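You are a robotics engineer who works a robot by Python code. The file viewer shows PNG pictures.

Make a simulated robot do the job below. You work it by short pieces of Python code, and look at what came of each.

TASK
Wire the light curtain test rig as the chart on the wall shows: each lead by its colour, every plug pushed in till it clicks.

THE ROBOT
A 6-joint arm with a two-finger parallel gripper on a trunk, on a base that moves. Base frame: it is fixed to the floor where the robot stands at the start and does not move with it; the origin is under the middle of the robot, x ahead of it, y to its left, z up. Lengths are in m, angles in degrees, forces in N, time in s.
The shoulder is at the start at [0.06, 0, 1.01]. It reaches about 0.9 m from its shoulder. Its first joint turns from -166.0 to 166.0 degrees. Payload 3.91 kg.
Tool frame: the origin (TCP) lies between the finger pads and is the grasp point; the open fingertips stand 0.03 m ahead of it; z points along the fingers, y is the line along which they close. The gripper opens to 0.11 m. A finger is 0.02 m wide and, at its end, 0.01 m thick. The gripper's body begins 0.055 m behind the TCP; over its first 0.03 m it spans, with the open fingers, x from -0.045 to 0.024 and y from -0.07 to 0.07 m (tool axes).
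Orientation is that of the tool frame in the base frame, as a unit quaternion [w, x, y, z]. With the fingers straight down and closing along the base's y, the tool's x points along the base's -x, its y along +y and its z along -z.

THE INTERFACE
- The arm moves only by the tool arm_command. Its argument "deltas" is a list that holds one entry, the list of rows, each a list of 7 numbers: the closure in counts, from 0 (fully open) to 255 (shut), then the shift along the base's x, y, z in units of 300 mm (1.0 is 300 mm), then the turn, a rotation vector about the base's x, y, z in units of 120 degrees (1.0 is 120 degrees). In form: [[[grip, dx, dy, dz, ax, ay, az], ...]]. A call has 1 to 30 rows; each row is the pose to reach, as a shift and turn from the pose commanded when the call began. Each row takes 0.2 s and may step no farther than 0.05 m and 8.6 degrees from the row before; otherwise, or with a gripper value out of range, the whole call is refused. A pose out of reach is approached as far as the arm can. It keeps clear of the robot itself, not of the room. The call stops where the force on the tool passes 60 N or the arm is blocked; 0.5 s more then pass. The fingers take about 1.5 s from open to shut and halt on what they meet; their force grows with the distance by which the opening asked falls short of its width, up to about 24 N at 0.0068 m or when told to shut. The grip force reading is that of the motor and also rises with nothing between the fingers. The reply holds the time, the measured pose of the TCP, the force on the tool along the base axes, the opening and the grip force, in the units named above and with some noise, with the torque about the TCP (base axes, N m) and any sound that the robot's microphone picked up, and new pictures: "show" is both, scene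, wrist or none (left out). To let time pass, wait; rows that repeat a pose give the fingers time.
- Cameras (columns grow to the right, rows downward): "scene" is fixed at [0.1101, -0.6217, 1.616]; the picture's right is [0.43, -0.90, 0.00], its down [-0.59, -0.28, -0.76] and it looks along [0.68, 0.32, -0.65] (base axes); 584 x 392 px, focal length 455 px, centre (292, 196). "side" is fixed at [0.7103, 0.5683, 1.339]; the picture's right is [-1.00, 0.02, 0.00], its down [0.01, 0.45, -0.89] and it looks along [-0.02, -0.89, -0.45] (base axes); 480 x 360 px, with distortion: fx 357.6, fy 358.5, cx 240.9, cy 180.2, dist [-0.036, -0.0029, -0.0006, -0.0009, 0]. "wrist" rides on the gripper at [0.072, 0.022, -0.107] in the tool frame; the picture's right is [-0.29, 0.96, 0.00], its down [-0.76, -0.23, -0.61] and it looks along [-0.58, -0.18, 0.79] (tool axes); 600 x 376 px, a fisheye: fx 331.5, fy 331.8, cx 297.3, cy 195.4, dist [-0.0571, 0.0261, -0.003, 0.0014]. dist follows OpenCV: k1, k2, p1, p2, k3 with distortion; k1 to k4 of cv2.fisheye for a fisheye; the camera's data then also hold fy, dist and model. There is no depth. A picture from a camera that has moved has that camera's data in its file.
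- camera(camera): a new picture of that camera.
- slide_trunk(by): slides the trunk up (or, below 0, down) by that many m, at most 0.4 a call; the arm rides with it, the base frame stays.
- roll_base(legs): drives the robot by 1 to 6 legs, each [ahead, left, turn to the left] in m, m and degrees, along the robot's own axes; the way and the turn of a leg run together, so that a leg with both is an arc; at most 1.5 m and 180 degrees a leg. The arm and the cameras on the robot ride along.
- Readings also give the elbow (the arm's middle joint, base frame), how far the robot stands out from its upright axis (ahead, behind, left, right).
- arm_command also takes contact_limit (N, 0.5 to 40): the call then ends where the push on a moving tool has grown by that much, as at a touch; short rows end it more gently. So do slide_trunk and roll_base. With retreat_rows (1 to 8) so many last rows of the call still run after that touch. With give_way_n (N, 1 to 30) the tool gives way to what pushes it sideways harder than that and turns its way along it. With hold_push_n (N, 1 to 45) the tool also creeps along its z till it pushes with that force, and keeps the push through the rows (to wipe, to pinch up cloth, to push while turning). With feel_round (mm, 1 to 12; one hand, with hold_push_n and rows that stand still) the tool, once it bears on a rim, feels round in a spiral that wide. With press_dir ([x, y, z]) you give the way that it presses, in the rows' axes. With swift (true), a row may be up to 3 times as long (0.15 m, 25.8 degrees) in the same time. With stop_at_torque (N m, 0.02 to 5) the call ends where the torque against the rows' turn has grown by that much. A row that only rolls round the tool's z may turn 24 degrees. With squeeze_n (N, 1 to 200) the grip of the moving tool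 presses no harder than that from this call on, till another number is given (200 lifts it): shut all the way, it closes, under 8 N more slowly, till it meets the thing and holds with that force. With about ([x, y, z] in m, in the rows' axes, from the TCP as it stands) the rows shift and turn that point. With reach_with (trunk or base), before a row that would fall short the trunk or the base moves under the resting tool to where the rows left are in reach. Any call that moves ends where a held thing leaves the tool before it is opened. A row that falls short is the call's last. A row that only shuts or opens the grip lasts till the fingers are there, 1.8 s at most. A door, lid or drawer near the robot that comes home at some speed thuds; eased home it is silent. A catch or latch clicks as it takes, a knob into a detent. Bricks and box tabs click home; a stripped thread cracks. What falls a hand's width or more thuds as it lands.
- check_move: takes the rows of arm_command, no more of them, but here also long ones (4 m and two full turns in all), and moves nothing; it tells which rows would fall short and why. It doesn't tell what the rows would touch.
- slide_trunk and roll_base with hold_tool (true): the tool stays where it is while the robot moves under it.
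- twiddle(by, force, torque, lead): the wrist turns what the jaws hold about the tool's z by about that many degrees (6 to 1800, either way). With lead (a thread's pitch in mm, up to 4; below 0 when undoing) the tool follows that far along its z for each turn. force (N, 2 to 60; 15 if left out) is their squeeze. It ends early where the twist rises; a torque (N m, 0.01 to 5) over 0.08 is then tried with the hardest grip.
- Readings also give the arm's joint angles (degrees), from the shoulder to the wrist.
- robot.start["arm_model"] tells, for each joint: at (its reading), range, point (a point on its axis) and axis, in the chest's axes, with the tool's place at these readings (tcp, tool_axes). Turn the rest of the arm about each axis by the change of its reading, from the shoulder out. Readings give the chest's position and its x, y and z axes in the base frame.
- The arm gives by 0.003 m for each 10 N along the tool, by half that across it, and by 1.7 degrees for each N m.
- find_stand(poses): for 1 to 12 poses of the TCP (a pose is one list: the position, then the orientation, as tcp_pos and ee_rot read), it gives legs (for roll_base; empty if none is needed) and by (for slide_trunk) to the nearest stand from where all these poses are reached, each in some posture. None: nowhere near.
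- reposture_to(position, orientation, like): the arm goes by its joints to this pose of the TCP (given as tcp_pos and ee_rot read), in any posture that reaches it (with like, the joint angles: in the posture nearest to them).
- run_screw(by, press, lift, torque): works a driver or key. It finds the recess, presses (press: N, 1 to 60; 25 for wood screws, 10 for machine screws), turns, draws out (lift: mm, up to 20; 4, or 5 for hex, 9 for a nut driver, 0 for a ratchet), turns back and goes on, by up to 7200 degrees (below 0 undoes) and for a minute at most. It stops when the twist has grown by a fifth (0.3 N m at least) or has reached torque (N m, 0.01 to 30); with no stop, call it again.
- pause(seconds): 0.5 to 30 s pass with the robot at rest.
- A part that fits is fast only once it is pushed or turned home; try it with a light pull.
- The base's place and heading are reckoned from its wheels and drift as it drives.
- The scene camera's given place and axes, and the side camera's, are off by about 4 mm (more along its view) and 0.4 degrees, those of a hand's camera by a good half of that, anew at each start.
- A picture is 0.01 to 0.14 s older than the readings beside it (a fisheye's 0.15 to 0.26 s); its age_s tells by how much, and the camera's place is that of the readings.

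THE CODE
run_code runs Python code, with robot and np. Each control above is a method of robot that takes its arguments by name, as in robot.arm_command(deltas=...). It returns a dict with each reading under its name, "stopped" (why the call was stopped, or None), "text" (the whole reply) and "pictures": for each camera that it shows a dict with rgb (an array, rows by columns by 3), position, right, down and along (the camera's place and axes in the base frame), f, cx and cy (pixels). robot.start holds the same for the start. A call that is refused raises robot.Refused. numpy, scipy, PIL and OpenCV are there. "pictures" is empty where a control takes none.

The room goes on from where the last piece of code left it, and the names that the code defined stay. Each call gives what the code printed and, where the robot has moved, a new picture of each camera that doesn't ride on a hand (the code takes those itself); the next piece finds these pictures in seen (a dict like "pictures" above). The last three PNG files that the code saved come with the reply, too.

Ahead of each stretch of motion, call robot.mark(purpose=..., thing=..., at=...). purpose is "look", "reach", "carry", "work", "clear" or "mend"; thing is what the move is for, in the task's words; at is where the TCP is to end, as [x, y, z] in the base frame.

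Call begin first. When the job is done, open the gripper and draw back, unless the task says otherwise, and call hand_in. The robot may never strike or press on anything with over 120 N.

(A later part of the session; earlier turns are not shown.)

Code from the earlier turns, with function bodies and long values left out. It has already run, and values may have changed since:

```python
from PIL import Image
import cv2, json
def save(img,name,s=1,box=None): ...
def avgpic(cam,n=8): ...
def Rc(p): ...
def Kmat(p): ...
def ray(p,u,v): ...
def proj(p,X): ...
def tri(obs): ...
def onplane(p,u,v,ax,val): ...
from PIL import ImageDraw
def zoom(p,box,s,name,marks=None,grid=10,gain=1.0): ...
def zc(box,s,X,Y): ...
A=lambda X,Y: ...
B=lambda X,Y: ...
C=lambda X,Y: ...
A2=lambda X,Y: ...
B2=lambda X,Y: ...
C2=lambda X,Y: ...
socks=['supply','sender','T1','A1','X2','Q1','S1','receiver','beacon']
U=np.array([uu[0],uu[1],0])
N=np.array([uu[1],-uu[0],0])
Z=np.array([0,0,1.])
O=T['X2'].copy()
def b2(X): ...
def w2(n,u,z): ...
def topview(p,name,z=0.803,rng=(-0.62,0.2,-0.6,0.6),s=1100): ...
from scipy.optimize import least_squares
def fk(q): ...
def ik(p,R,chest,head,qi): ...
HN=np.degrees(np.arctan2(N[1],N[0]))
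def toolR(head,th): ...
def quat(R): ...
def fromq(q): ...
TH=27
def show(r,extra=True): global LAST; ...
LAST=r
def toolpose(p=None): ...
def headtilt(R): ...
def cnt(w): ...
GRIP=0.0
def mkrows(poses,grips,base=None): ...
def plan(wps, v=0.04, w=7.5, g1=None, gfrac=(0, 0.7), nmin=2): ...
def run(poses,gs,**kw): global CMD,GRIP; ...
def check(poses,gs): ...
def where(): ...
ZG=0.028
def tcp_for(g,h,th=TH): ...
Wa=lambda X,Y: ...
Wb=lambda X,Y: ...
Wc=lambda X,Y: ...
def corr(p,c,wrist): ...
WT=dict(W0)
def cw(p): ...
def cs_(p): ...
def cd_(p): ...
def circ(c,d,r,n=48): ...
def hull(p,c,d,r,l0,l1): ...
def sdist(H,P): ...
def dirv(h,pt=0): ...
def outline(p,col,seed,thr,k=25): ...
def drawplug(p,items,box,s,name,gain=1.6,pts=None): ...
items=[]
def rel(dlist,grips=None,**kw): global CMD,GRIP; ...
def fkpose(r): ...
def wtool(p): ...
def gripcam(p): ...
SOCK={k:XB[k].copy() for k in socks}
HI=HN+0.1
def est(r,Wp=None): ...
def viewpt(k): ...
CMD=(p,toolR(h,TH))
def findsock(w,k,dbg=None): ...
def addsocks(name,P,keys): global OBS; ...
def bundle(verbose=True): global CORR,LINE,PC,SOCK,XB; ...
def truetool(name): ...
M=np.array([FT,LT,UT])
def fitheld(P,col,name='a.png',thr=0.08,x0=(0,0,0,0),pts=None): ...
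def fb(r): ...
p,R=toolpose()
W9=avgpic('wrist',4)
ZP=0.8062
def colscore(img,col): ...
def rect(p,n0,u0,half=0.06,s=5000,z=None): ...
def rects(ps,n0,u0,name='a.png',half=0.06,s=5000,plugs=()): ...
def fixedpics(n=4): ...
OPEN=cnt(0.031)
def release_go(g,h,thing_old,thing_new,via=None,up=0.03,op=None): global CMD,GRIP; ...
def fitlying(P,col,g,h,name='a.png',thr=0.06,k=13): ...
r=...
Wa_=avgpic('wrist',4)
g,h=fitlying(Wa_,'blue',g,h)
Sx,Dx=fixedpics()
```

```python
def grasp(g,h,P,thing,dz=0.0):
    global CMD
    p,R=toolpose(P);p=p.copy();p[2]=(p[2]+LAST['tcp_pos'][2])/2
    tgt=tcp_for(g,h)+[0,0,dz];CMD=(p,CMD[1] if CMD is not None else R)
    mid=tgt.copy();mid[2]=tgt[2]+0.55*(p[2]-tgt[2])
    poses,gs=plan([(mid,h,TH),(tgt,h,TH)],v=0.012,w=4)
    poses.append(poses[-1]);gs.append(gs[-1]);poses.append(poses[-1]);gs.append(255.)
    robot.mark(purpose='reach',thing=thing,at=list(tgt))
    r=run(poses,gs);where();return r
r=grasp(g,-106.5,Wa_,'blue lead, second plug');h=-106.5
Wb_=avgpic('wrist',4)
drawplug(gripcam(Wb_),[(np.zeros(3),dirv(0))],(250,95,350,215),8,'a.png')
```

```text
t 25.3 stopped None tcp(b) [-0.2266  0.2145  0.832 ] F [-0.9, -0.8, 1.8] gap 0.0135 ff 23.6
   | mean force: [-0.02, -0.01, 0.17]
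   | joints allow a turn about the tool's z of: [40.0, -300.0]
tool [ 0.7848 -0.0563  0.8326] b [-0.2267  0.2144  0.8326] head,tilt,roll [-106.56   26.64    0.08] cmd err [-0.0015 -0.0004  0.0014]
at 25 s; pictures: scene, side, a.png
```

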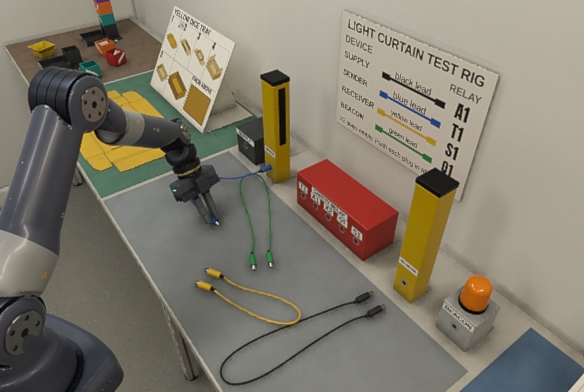

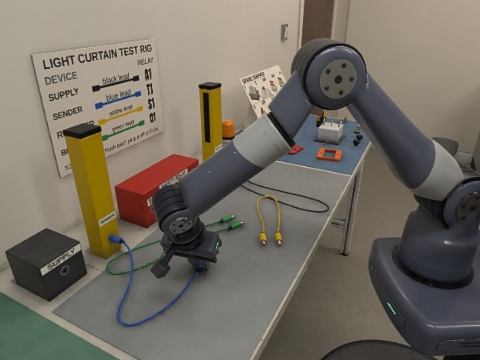

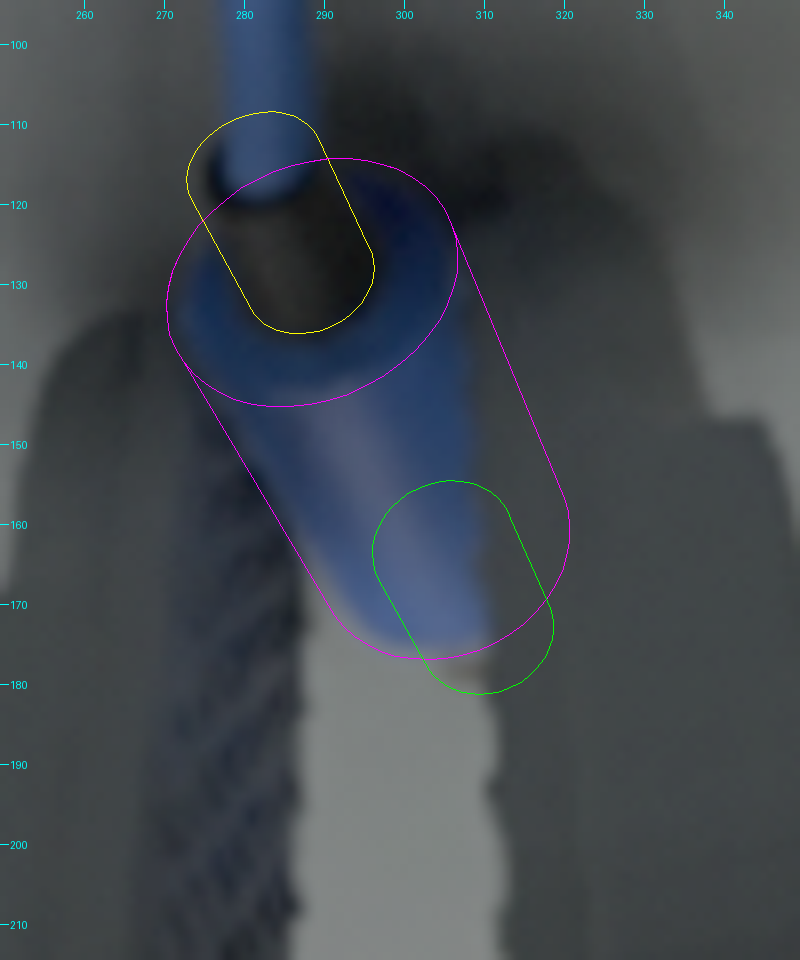

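```python
def carry(k,thing,via,lift=0.035,v=0.035,w=7.5):
    global CMD,ZGR
    p,R=est(LAST);ZGR=p[2];h0=headtilt(CMD[1] if CMD else R)[0];CMD=(p,CMD[1] if CMD else R)
    vp=tcp_for(viewpt(k),HI)
    poses,gs=plan([(p+[0,0,lift],h0,TH)]+[(tcp_for(w2(a,b,c),hh),hh,TH) for a,b,c,hh in via]+[(vp,HI,TH)],v=v,w=w)
    check(poses,gs)
    robot.mark(purpose='carry',thing=thing,at=list(vp))
    r=run(poses,gs);where();return r
def visible(P,k):
    uv=proj(cw(P),SOCK[k]);return uv
def localize(P,keys):
    dbg=[];w=cw(P);uv=np.array([findsock(w,k,dbg) for k in keys]);X=np.array([SOCK[k] for k in keys])
    while len(dbg)%4: dbg.append(np.zeros_like(dbg[0]))
    Image.fromarray(np.vstack([np.hstack(dbg[i:i+4]) for i in range(0,len(dbg),4)])).save('c.png')
    def f(x): return np.r_[((np.atleast_2d(proj(corr(w,x,0),X))-uv)/0.4).ravel(),x[:3]/0.001,x[3:]/np.radians(0.15)]
    s=least_squares(f,np.zeros(6),x_scale=0.001,loss='soft_l1',f_scale=2);p=corr(w,s.x,0);q=cw(WT);R=Rc(p).T@Rc(q)
    print('loc corr',s.x[:3],np.degrees(s.x[3:]),'res',(s.fun[:-6]*0.4).round(1));return p['position']-R@q['position'],R
HI=HN
r=carry('T1','blue lead plug to socket T1',[(-0.135,0.135,0.865,HI-15)])
Wv=avgpic('wrist',4);w=cw(Wv)
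zoom(Wv,(0,0,600,376),2,'b.png',gain=1.4,grid=50,marks=proj(w,[SOCK[k] for k in socks]))
drawplug(gripcam(Wv),[(np.zeros(3),dirv(0))],(250,95,350,215),8,'a.png')
```

```text
14 every row is in reach
t 28.9 stopped None tcp(b) [-0.0729  0.1161  0.8695] F [0.1, -0.4, -0.8] gap 0.0135 ff 24.0
   | joints allow a turn about the tool's z of: [150.0, -190.0]
tool [ 0.8727 -0.2149  0.8697] b [-0.074   0.1166  0.8697] head,tilt,roll [-28.53  26.76   0.19] cmd err [-0.0007  0.0009 -0.0003]
at 29 s; pictures: scene, side, b.png, a.png
```

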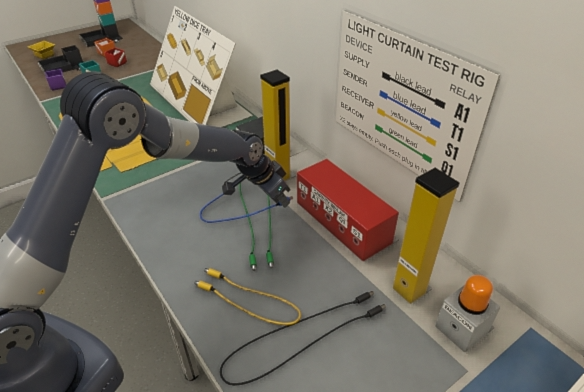

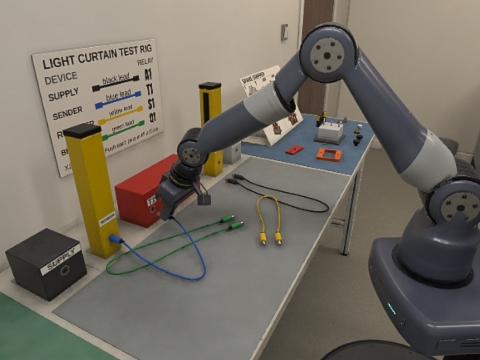

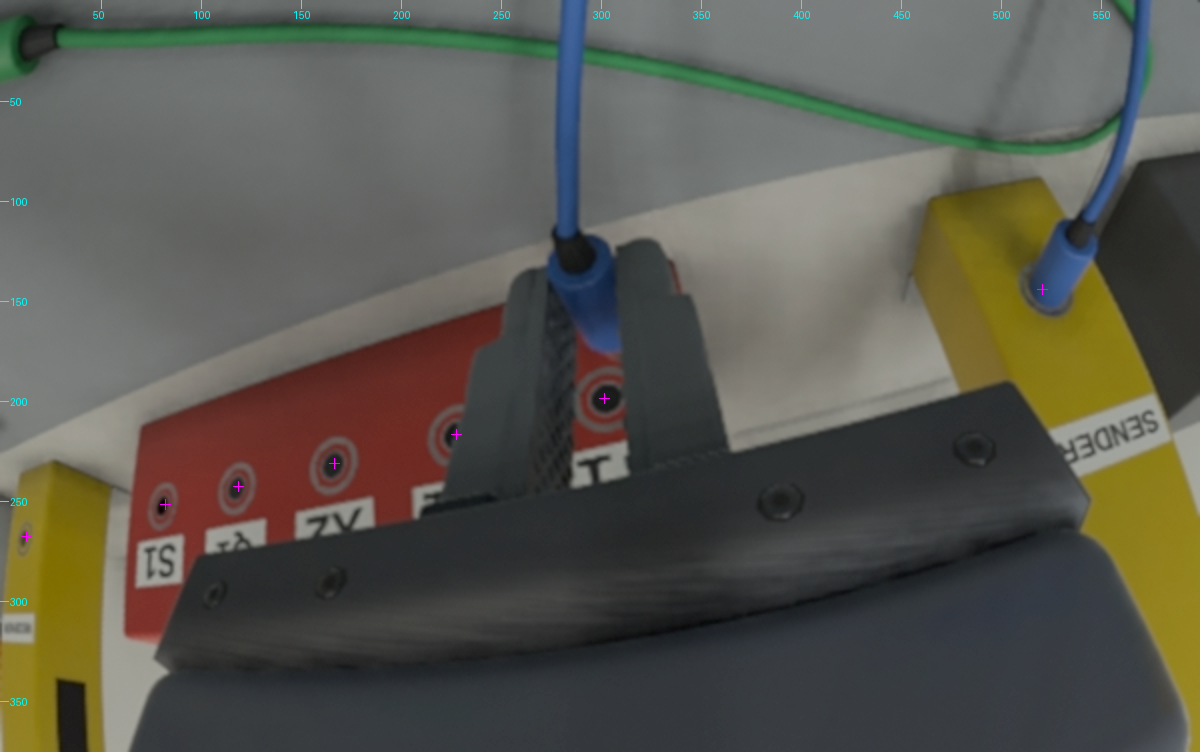

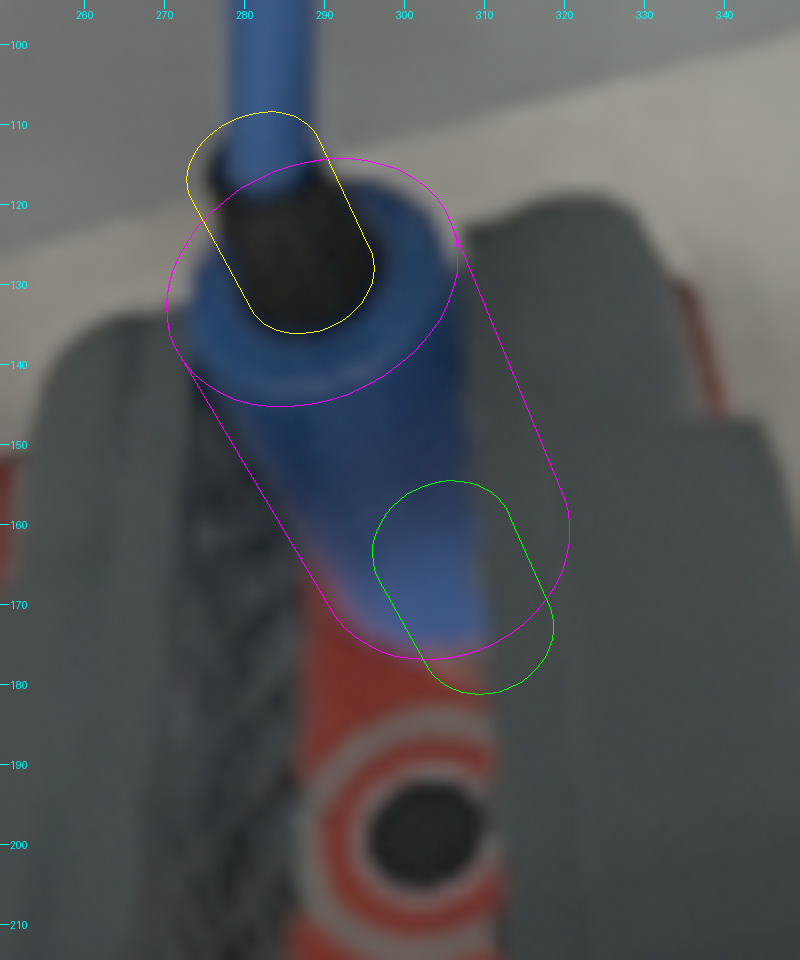

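```python
addsocks('W10',Wv,['T1','X2','Q1','S1','receiver']);bundle()
for k in socks: print(k,b2(SOCK[k]))
def lineup(p,R,k,tip,thing,gap=0.004):
    sg=M@(R.T@(SOCK[k]-p)-[0,0,ZG]);print('socket in grip frame',sg,np.round(headtilt(R),2))
    d=R@(M.T@(sg-np.array(tip)))-gap*N;print('move',b2(O+d))
    dn=(d@N)*N;dl=d-dn
    robot.mark(purpose='carry',thing=thing,at=list(p+d))
    return rel([dn*a+dl*b for a,b in[(0.15,0.25),(0.45,0.7),(0.8,1),(1,1)]])
def push(thing,dist=0.021,lim=16):
    p,R=toolpose()
    robot.mark(purpose='work',thing=thing,at=list(p+0.016*N))
    n=int(round(dist/0.003))
    r=rel([N*x for x in np.linspace(dist/n,dist,n)],contact_limit=lim);where();print(fb(r),r['torque']);return r
p,R=truetool('W10')
r=lineup(p,R,'T1',[0.0285,0,-0.002],'blue lead plug to socket T1');where()
Wl=avgpic('wrist',4)
r=push('blue lead plug into socket T1')
Wp=avgpic('wrist',4)
def pair(Ps,name='a.png',box=(260,100,340,215),s=7):
    ims=[]
    for P in Ps: zoom(P,box,s,'t.jpg',gain=1.7);ims.append(np.array(Image.open('t.jpg')))
    Image.fromarray(np.hstack(ims)).save(name)
pair([Wl,Wp])
```

```text
cost 21.80803794615133 292 line [-0.0062  0.0008  0.8435]
W [ 0.0001 -0.0007  0.0028] [ 0.1467 -0.003  -0.1436]
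W1 [ 0.0001  0.0005 -0.0003] [ 0.1048 -0.0175  0.0227]
W10 [-0.0003 -0.0001  0.0007] [-0.0303 -0.0511 -0.0367]
W2 [ 0.0008 -0.0006  0.0001] [-0.0565 -0.1463  0.0989]
W5 [-0.0004 -0.0001 -0.002 ] [ 0.0043  0.2732 -0.1677]
supply [-0.0059  0.3852  0.8435]
sender [-0.006   0.2547  0.8436]
T1 [-0.0062  0.1047  0.8435]
A1 [-0.0061  0.0546  0.8435]
X2 [-0.0062  0.0048  0.8435]
Q1 [-0.0062 -0.0454  0.8435]
S1 [-0.0063 -0.0955  0.8435]
receiver [-0.0064 -0.2458  0.8435]
beacon [-0.0065 -0.3762  0.8435]
socket in grip frame [ 0.0547 -0.0116 -0.0004] [-28.49  26.75   0.25]
move [ 0.0222 -0.0116  0.0014]
t 30.1 stopped None tcp(b) [-0.0502  0.1059  0.87  ] F [0.5, 0.1, -0.1] gap 0.0135 ff 23.5
   | joints allow a turn about the tool's z of: [150.0, -190.0]
tool [ 0.8886 -0.2353  0.8698] b [-0.0503  0.1061  0.8698] head,tilt,roll [-28.52  26.68   0.35] cmd err [ 0.0012  0.0012 -0.0015]
t 31.8 stopped None tcp(b) [-0.0351  0.1047  0.87  ] F [-13.5, 6.4, 0.5] gap 0.0135 ff 23.8
   | joints allow a turn about the tool's z of: [150.0, -190.0]
   | heard: snap
tool [ 0.9014 -0.2424  0.8719] b [-0.0357  0.1059  0.8719] head,tilt,roll [-28.66  25.88  -0.18] cmd err [-0.0046  0.0041  0.0005]
[-14.9198  -0.7804   0.5   ] [0.12, 0.29, -0.02]
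at 32 s; pictures: scene, side, c.png, a.png
```

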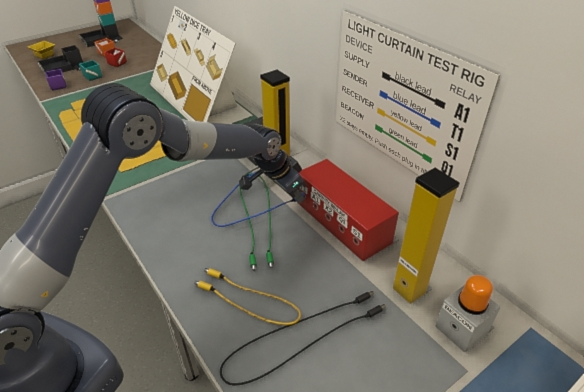

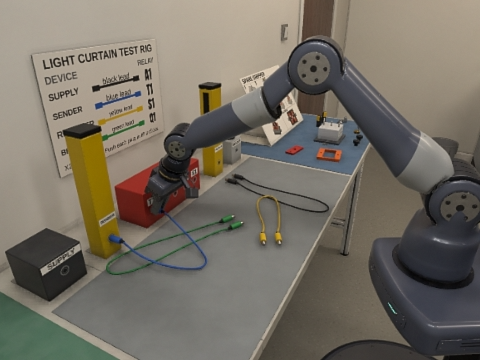

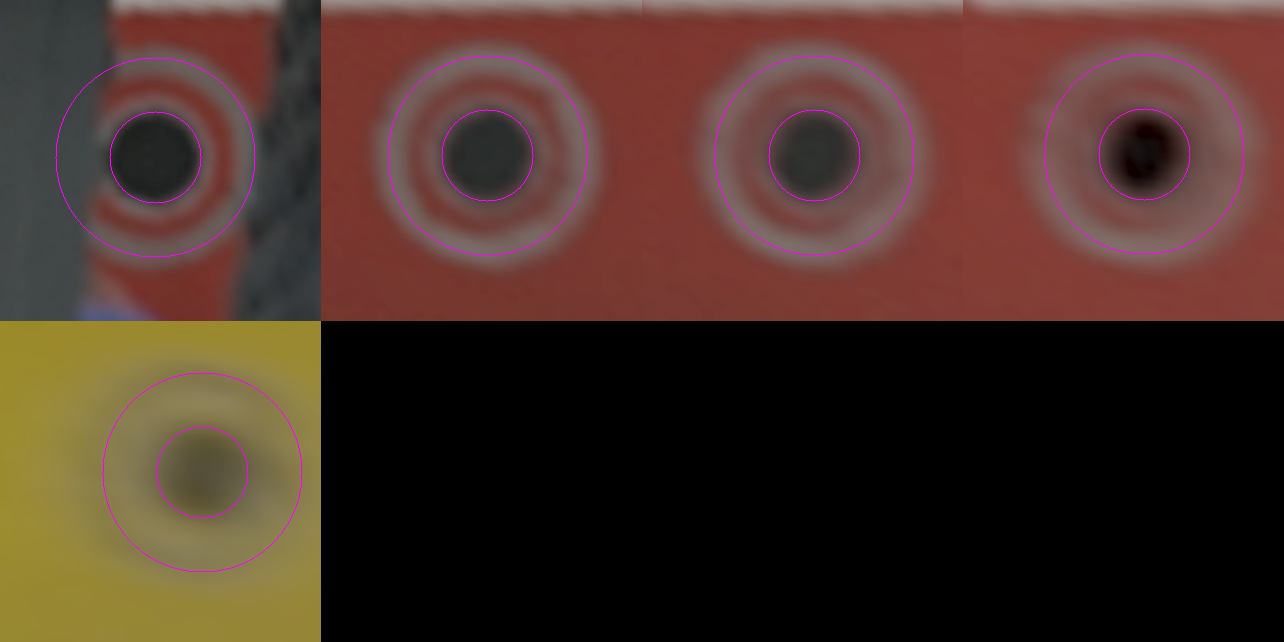

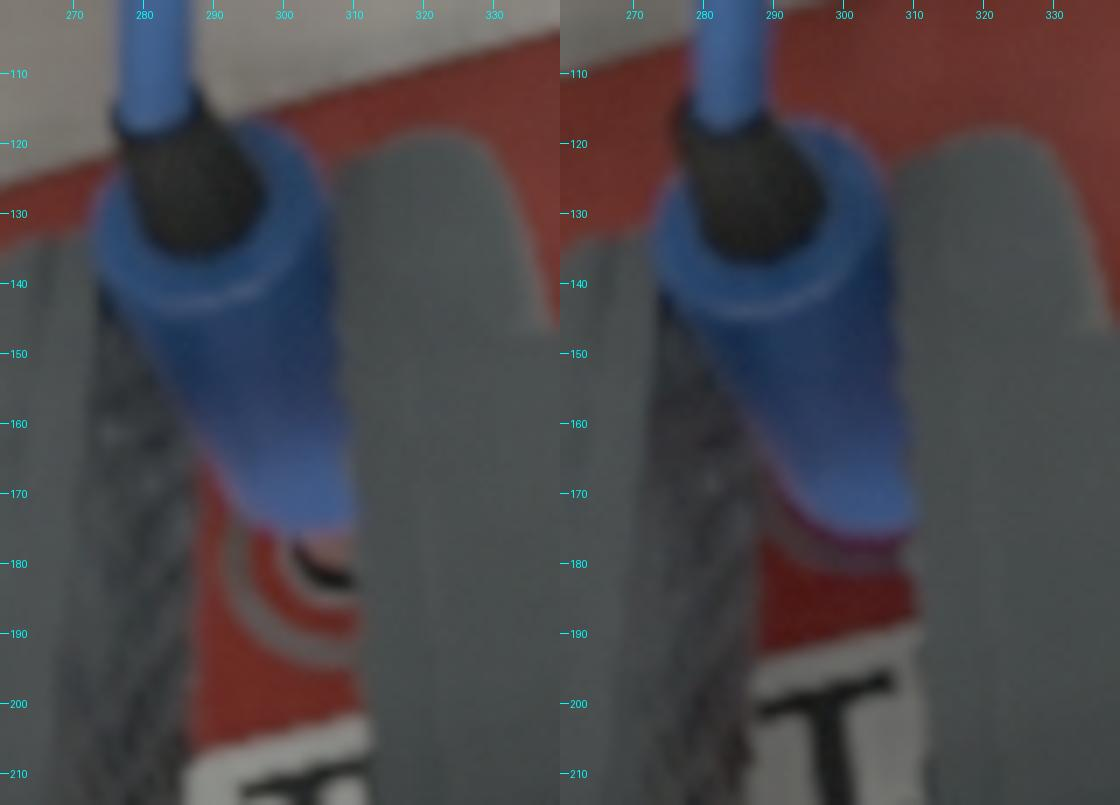

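```python
def pullcheck(thing,d=0.006):
    p,R=toolpose()
    robot.mark(purpose='work',thing=thing,at=list(p-0.001*N))
    r=rel([-d*0.6*N]+[-d*N]*3);where();print('force n,u,z',fb(r));return r
r=pullcheck('blue lead plug in socket T1, light pull',0.0062)
Wq=avgpic('wrist',3);pair([Wp,Wq])
Sx,Dx=fixedpics()
def plugc(k):
    a,b=XB[k+'_r'],XB[k+'_t'];c=a+(b-a)*0.485;c[2]=ZP;d=b-a;return c,np.degrees(np.arctan2(d[1],d[0]))
rects([Sx,Dx],-0.08,-0.22,'b.png',plugs=[plugc('black_L'),plugc('black_R')])
topview(Dx,'c.png')
```

```text
t 32.7 stopped None tcp(b) [-0.0356  0.1052  0.8706] F [0.2, -1.4, -1.0] gap 0.0135 ff 24.3
   | mean force: [0.45, -0.58, -0.95]
   | joints allow a turn about the tool's z of: [150.0, -190.0]
tool [ 0.9023 -0.2431  0.8706] b [-0.0346  0.1058  0.8706] head,tilt,roll [-28.62  26.63  -0.05] cmd err [ 0.0018  0.0005 -0.0008]
force n,u,z [ 0.6715 -0.2966 -0.95  ]
at 33 s; pictures: scene, side, a.png, b.png, c.png
```

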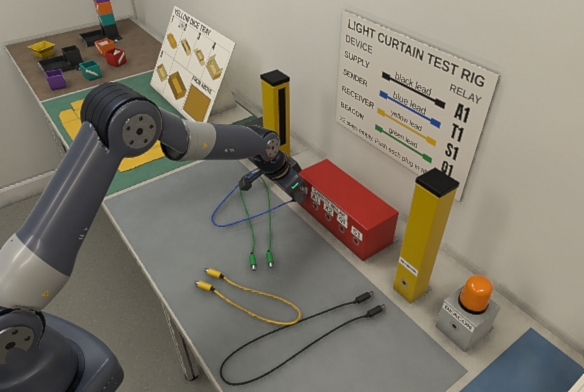

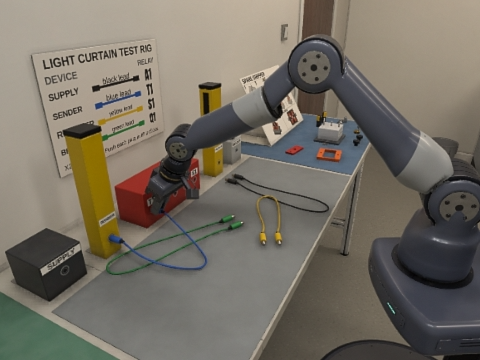

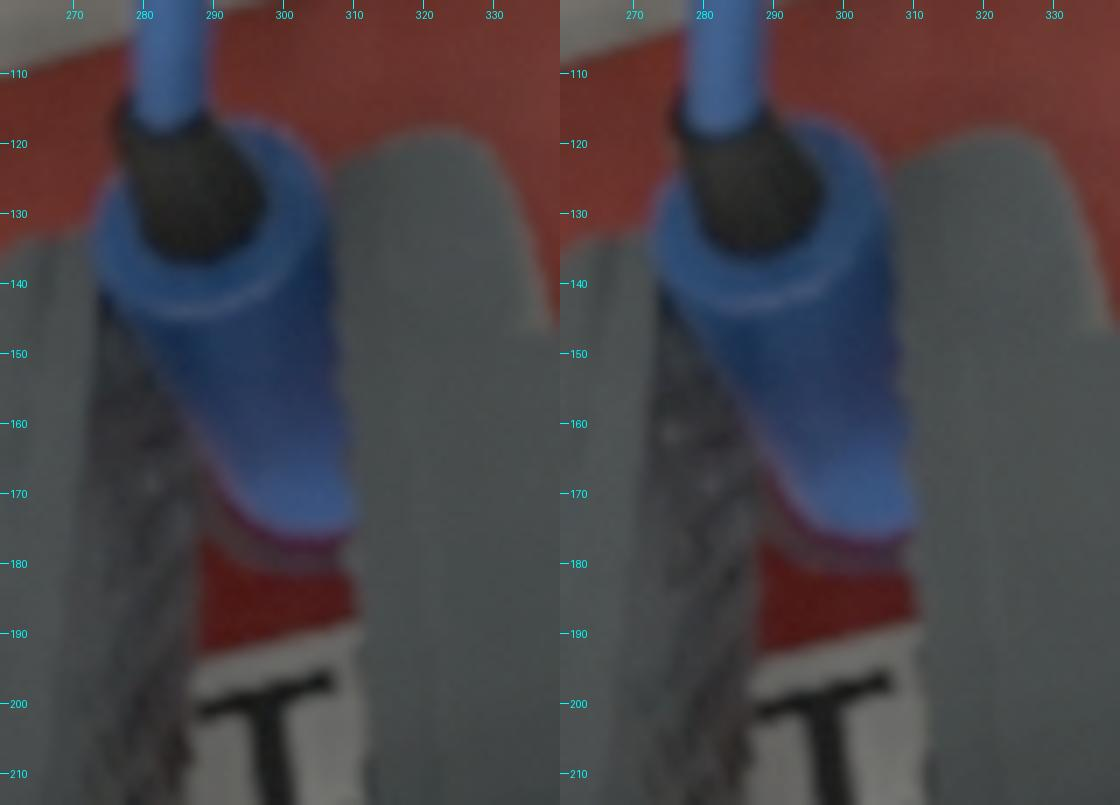

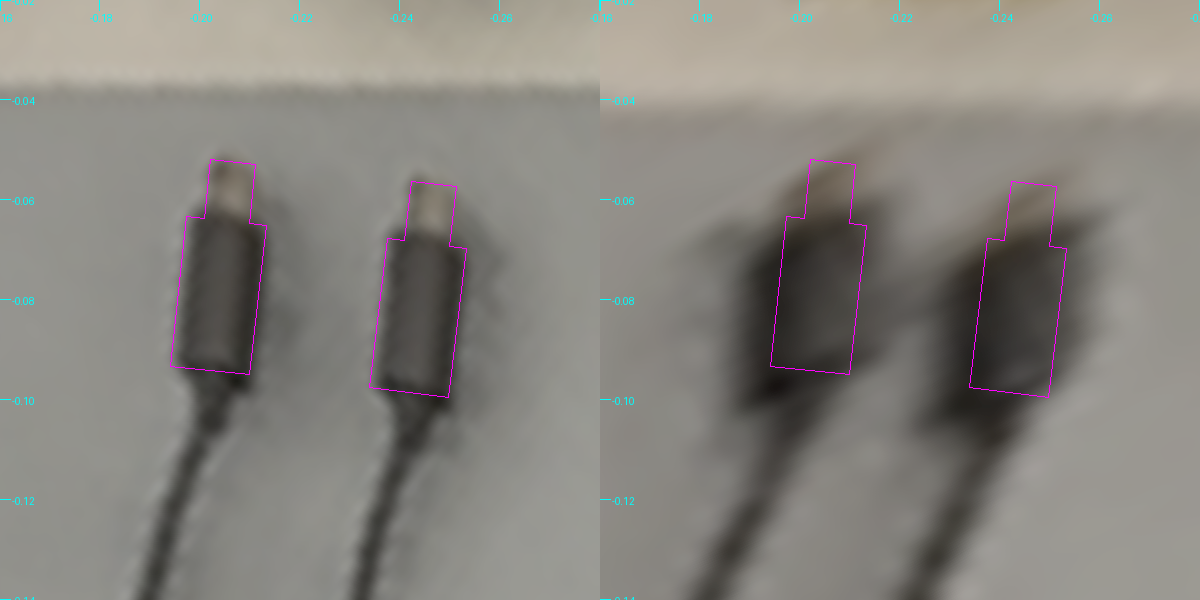

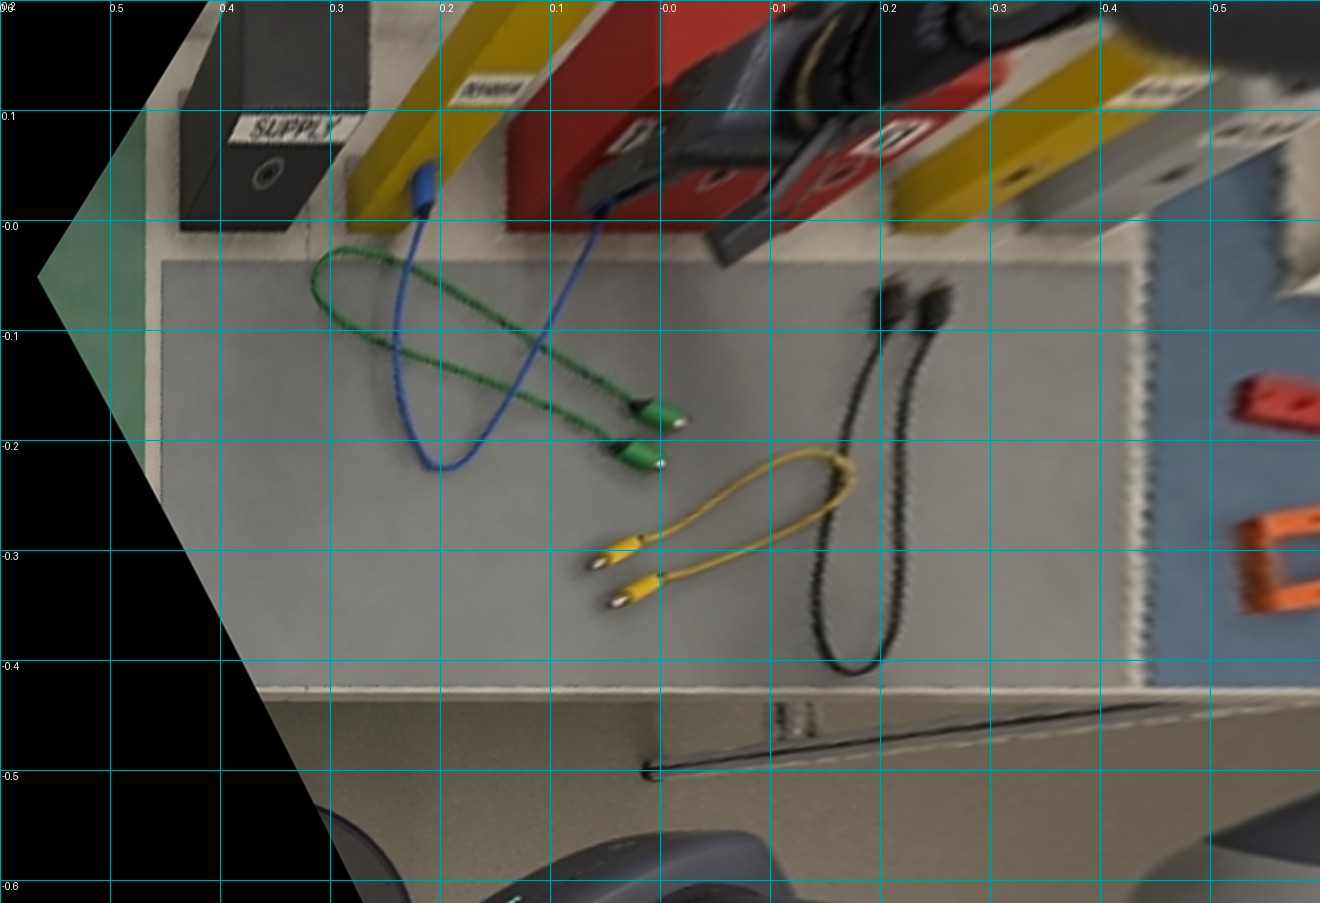

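```python
r=rel([-0.0012*N]*2);f=fb(r);print(f)
if f[0]>1.8 and b2(r['tcp_pos'])[0]>-0.0375:
    g,h=plugc('black_L');h=-34.0
    r=release_go(g,h,'blue lead plug in socket T1','black lead, first plug',via=[(tcp_for(w2(-0.085,-0.02,0.885),HI-2),HI-2,TH)])
    Wa_=avgpic('wrist',4)
    w=cw(Wa_);drawplug(w,[(g,dirv(h))],(180,30,380,200),6,'a.png')
```

```text
t 33.2 stopped None tcp(b) [-0.0356  0.1052  0.8705] F [2.4, -3.5, -3.3] gap 0.0135 ff 24.3
   | joints allow a turn about the tool's z of: [150.0, -190.0]
[ 3.7744 -1.94   -3.3   ]
t 34.6 stopped None tcp(b) [-0.0354  0.1049  0.8706] F [0.6, 0.6, -0.5] gap 0.0312 ff 0.1
   | mean force: [0.59, -1.07, -0.34]
   | joints allow a turn about the tool's z of: [150.0, -190.0]
12 every row is in reach
t 37.6 stopped None tcp(b) [-0.0962 -0.2018  0.8612] F [-0.4, 0.3, 0.3] gap 0.0312 ff 0.0
   | joints allow a turn about the tool's z of: [200.0, -140.0]
tool [ 0.7033 -0.4831  0.8622] b [-0.0957 -0.1999  0.8622] head,tilt,roll [-33.6   26.84   0.16] cmd err [-0.0022  0.004   0.0011]
at 38 s; pictures: scene, side, a.png
```

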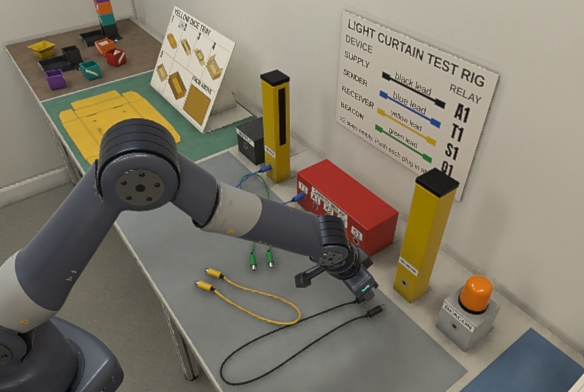

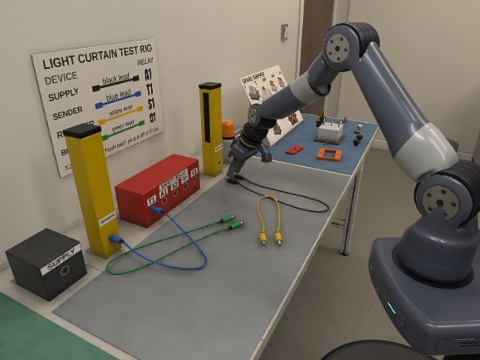

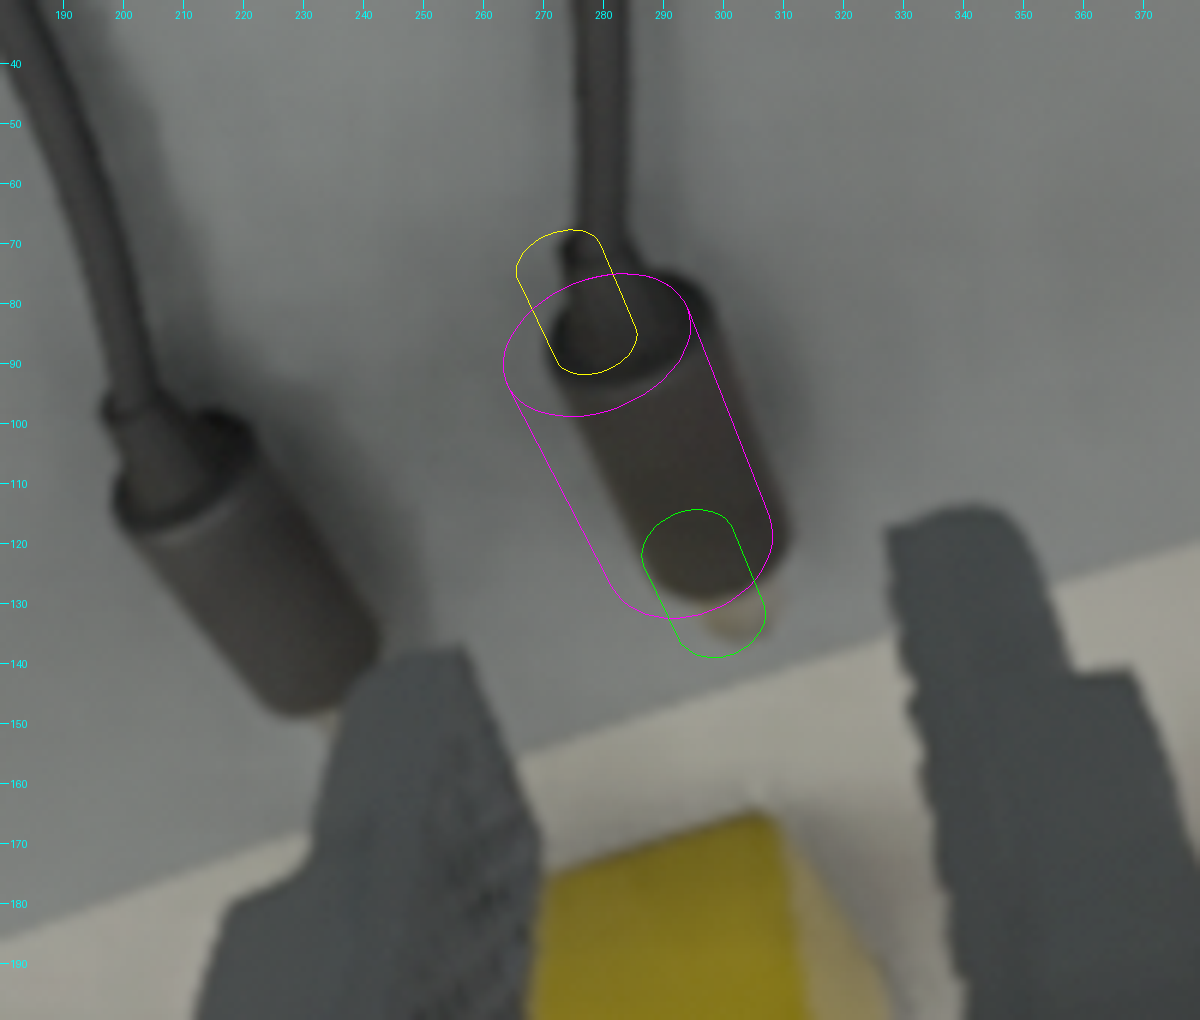

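```python
_cs=colscore
def colscore(img,col):
    if col=='black':
        f=img.astype(np.float32).mean(2);return 1-f/np.median(f[40:130,240:340])
    return _cs(img,col)
def fitlying(P,col,g,h,name='a.png',thr=0.06,k=13,rad=0.008):
    w=cw(P);Pn=outline(w,col,proj(w,g),thr,k)
    Pn=Pn[sdist(hull(w,np.array(g),dirv(h),0.013,-0.020,0.022),Pn)<0]
    def f(x): return sdist(hull(w,np.r_[x[:2],ZP],dirv(x[2]),rad,-0.0142,0.0142),Pn)
    x=np.array([g[0],g[1],h])
    for fs in (3,0.6):
        x=least_squares(f,x,loss='cauchy',f_scale=fs,x_scale=[.001,.001,1],jac=lambda x:np.array([(f(x+e)-f(x-e))/(2*e.sum()) for e in np.diag([2e-4,2e-4,.3])]).T).x
    c=np.r_[x[:2],ZP];uv=proj(w,c).astype(int)
    drawplug(w,[(c,dirv(x[2]))],(max(0,uv[0]-70),max(0,uv[1]-60),uv[0]+70,uv[1]+70),6,name,pts=Pn)
    print('plug',b2(c),'head',round(x[2],1),'res',np.median(np.abs(f(x))).round(2),'moved',b2(c)-b2(g));return c,x[2]
g2,h2=fitlying(Wa_,'black',g,h,thr=0.42,k=45,rad=0.0073)
if np.linalg.norm(g2-g)<0.006 and abs(h2-h)<5:
    g,h=g2,h2
    r=grasp(g,h,Wa_,'black lead, first plug',dz=-0.0003)
    Wb_=avgpic('wrist',4)
    drawplug(gripcam(Wb_),[(np.zeros(3),dirv(0))],(250,95,350,215),8,'b.png',gain=2.2)
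```

```text
plug [-0.0797 -0.2007  0.8062] head -34.0 res 0.3 moved [-0.0005  0.003   0.    ]
t 39.5 stopped None tcp(b) [-0.0905 -0.2023  0.8316] F [-2.0, -0.8, 2.0] gap 0.0138 ff 24.6
   | mean force: [-0.74, -0.55, 1.94]
   | joints allow a turn about the tool's z of: [200.0, -140.0]
tool [ 0.7063 -0.4876  0.8322] b [-0.0909 -0.2025  0.8322] head,tilt,roll [-33.68  26.97  -0.01] cmd err [-0.0002 -0.0034  0.0014]
at 40 s; pictures: scene, side, a.png, b.png
```

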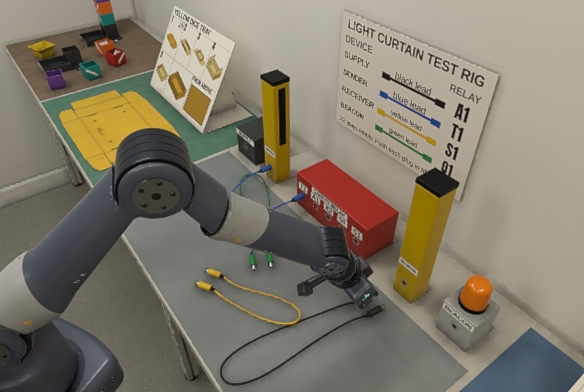

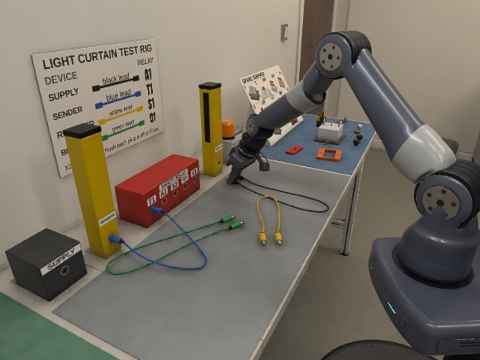

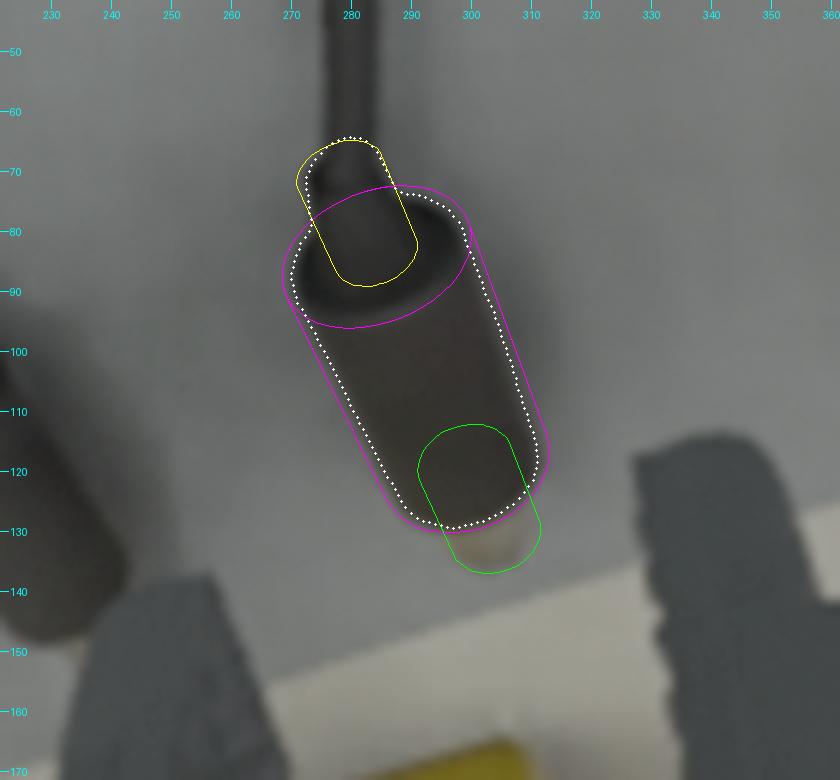

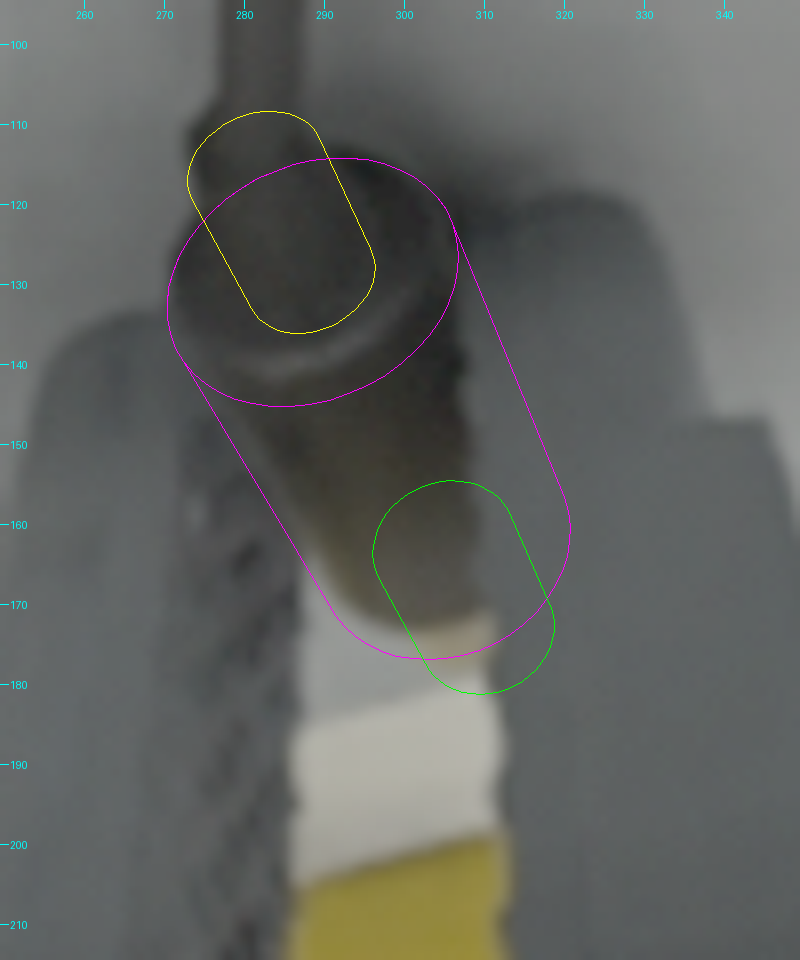

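```python
p,R=est(LAST);ZGR=p[2];CMD=(p,CMD[1])
wps=[(p+[0,0,0.04],h,TH)]+[(tcp_for(w2(a,b,c),hh),hh,TH) for a,b,c,hh in [(-0.10,-0.215,0.93,h),(-0.125,-0.19,1.05,h+2),(-0.15,-0.08,1.12,HI)]]
poses,gs=plan(wps,v=0.035);check(poses,gs)
robot.mark(purpose='carry',thing='black lead plug to the SUPPLY socket',at=list(tcp_for(viewpt('supply'),HI)))
r=run(poses,gs);where()
Sx,Dx=fixedpics(2);zoom(Dx,(120,60,360,300),5,'a.png',grid=20);zoom(Sx,(160,100,440,392),4,'b.png',grid=20)
```

```text
14 every row is in reach
t 43.4 stopped None tcp(b) [-0.1636 -0.0797  1.1428] F [-0.4, 0.7, 0.4] gap 0.0137 ff 24.1
   | joints allow a turn about the tool's z of: [180.0, -160.0]
tool [ 0.7027 -0.3455  1.1426] b [-0.1615 -0.0792  1.1426] head,tilt,roll [-28.12  26.89   0.34] cmd err [ 0.0015  0.0002 -0.0024]
at 43 s; pictures: scene, side, a.png, b.png
```

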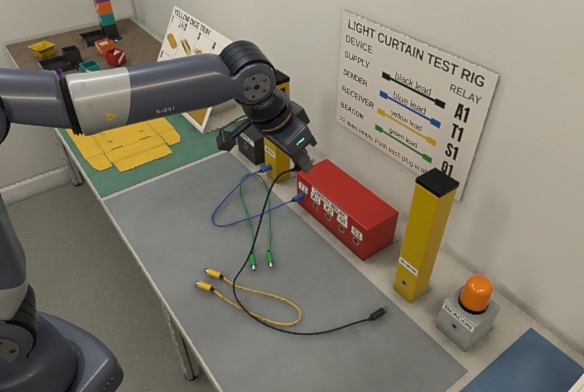

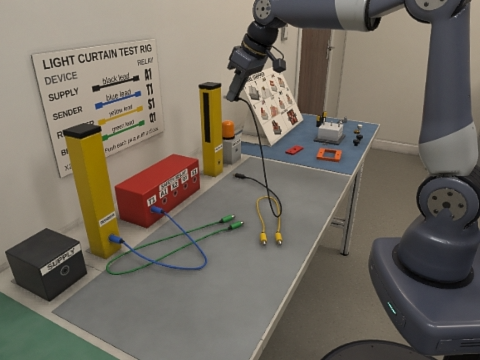

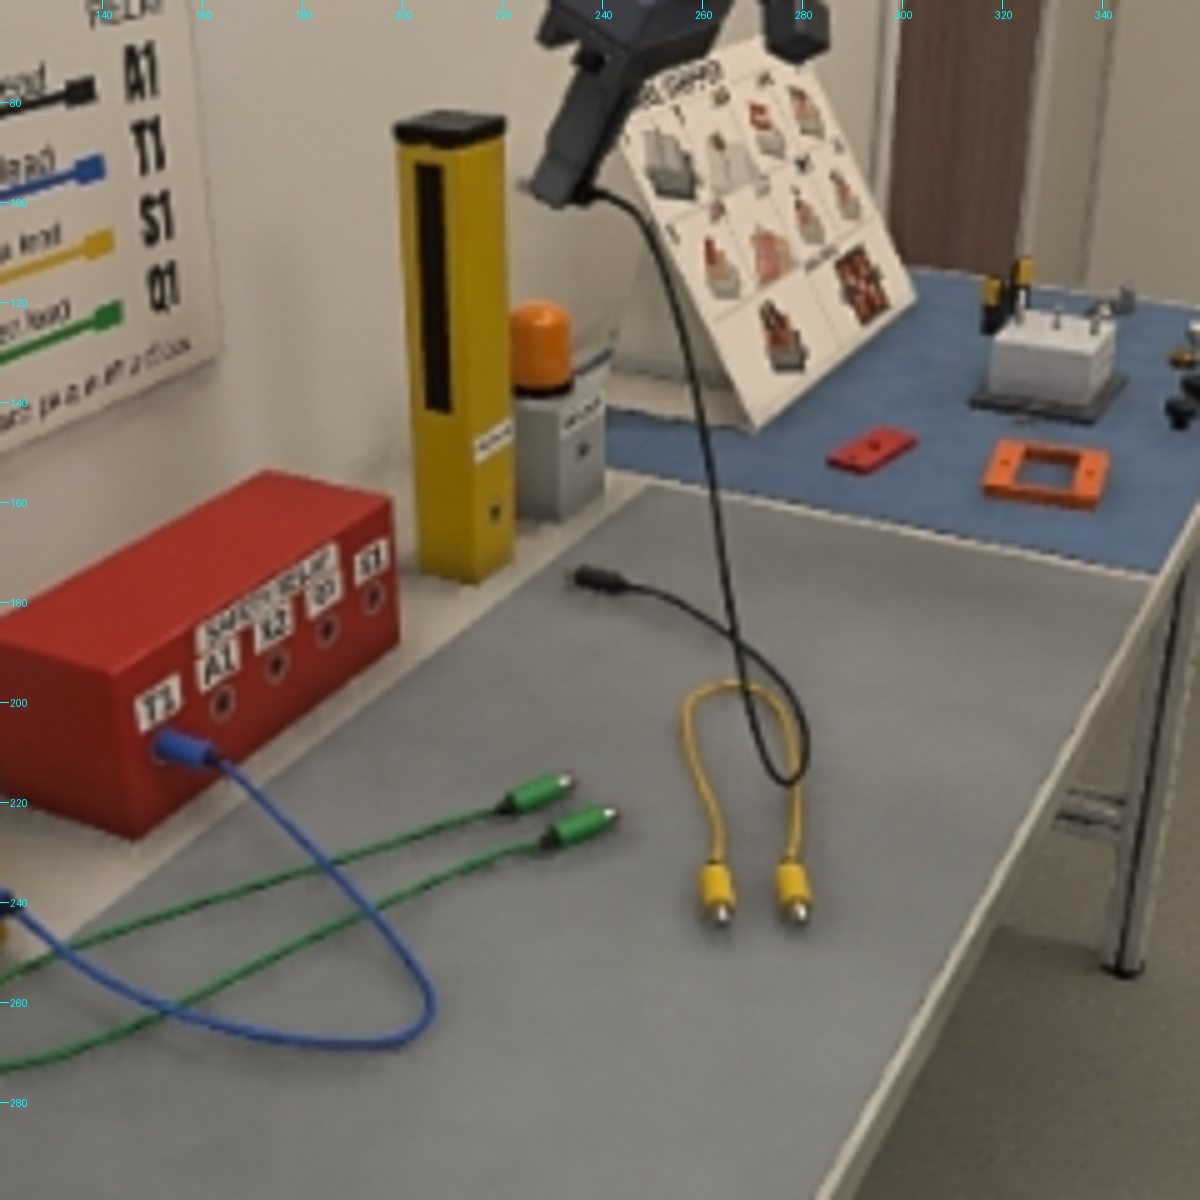

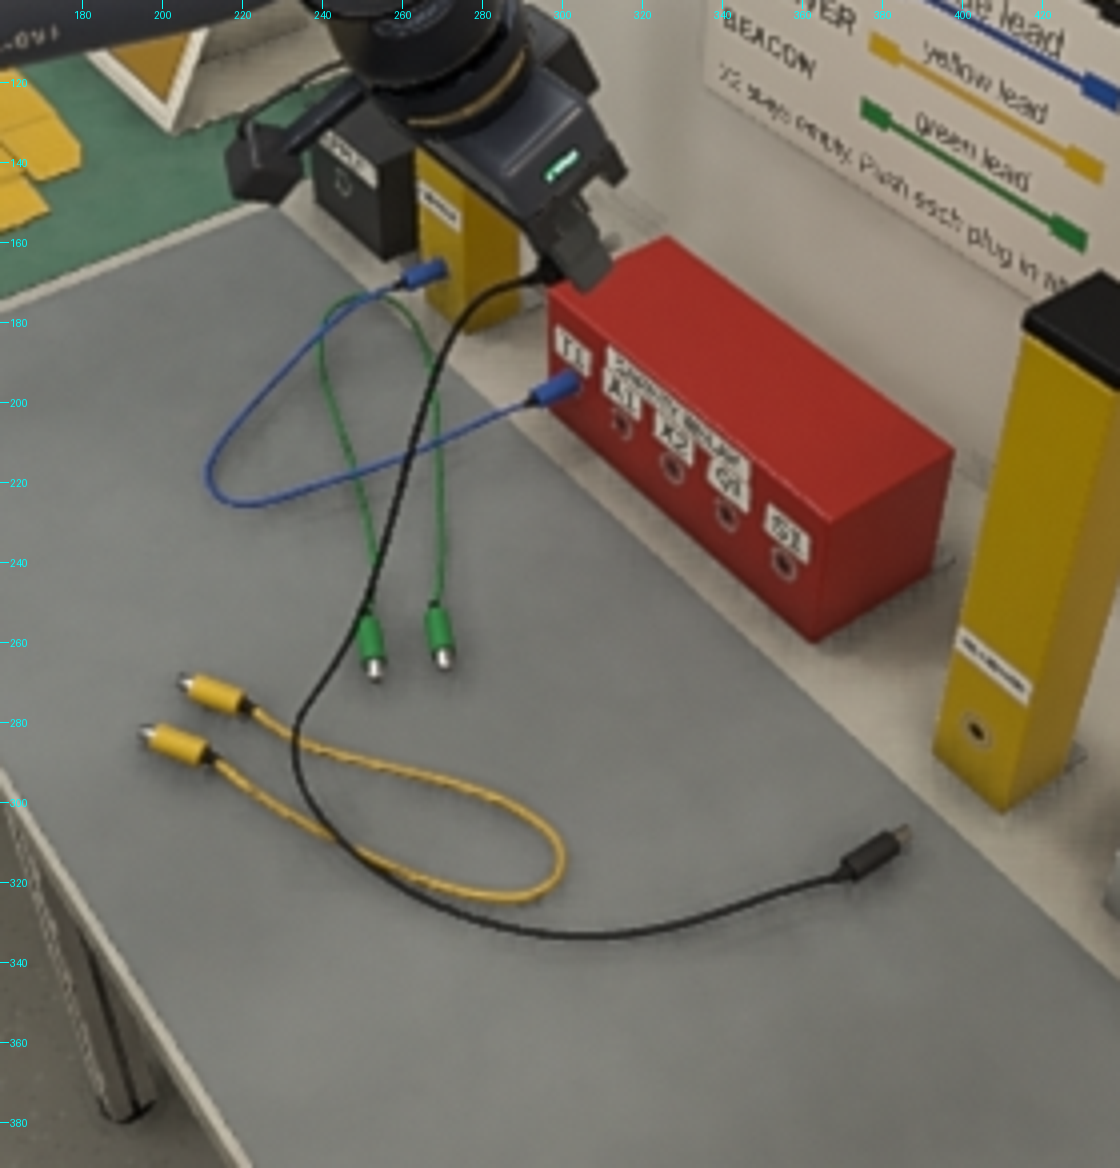

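```python
vp=tcp_for(viewpt('supply'),HI)
wps=[(tcp_for(w2(a,b,c),hh),hh,TH) for a,b,c,hh in [(-0.15,0.13,1.11,HI),(-0.135,0.33,1.0,HI),(-0.10,0.392,0.885,HI)]]+[(vp,HI,TH)]
poses,gs=plan(wps,v=0.035);check(poses,gs)
r=run(poses,gs);where();print(r['joint angles'])
Wv=avgpic('wrist',4);w=cw(Wv)
zoom(Wv,(0,0,600,376),2,'b.png',gain=1.4,grid=50,marks=proj(w,[SOCK[k] for k in socks]))
drawplug(gripcam(Wv),[(np.zeros(3),dirv(0))],(250,95,350,225),8,'a.png',gain=2.2)
Sx,Dx=fixedpics(2);topview(Sx,'c.png')
```

```text
21 every row is in reach
t 48.6 stopped None tcp(b) [-0.074   0.3978  0.8701] F [0.8, 1.8, -0.2] gap 0.0137 ff 24.3
   | joints allow a turn about the tool's z of: [120.0, -210.0]
tool [1.0087 0.0333 0.8702] b [-0.0722  0.3995  0.8702] head,tilt,roll [-27.99  26.89   0.36] cmd err [ 0.0024  0.0014 -0.0002]
[-8.5, 70.3, 0.0, 33.1, -18.8, 55.8, 44.9]
at 49 s; pictures: scene, side, b.png, a.png, c.png
```

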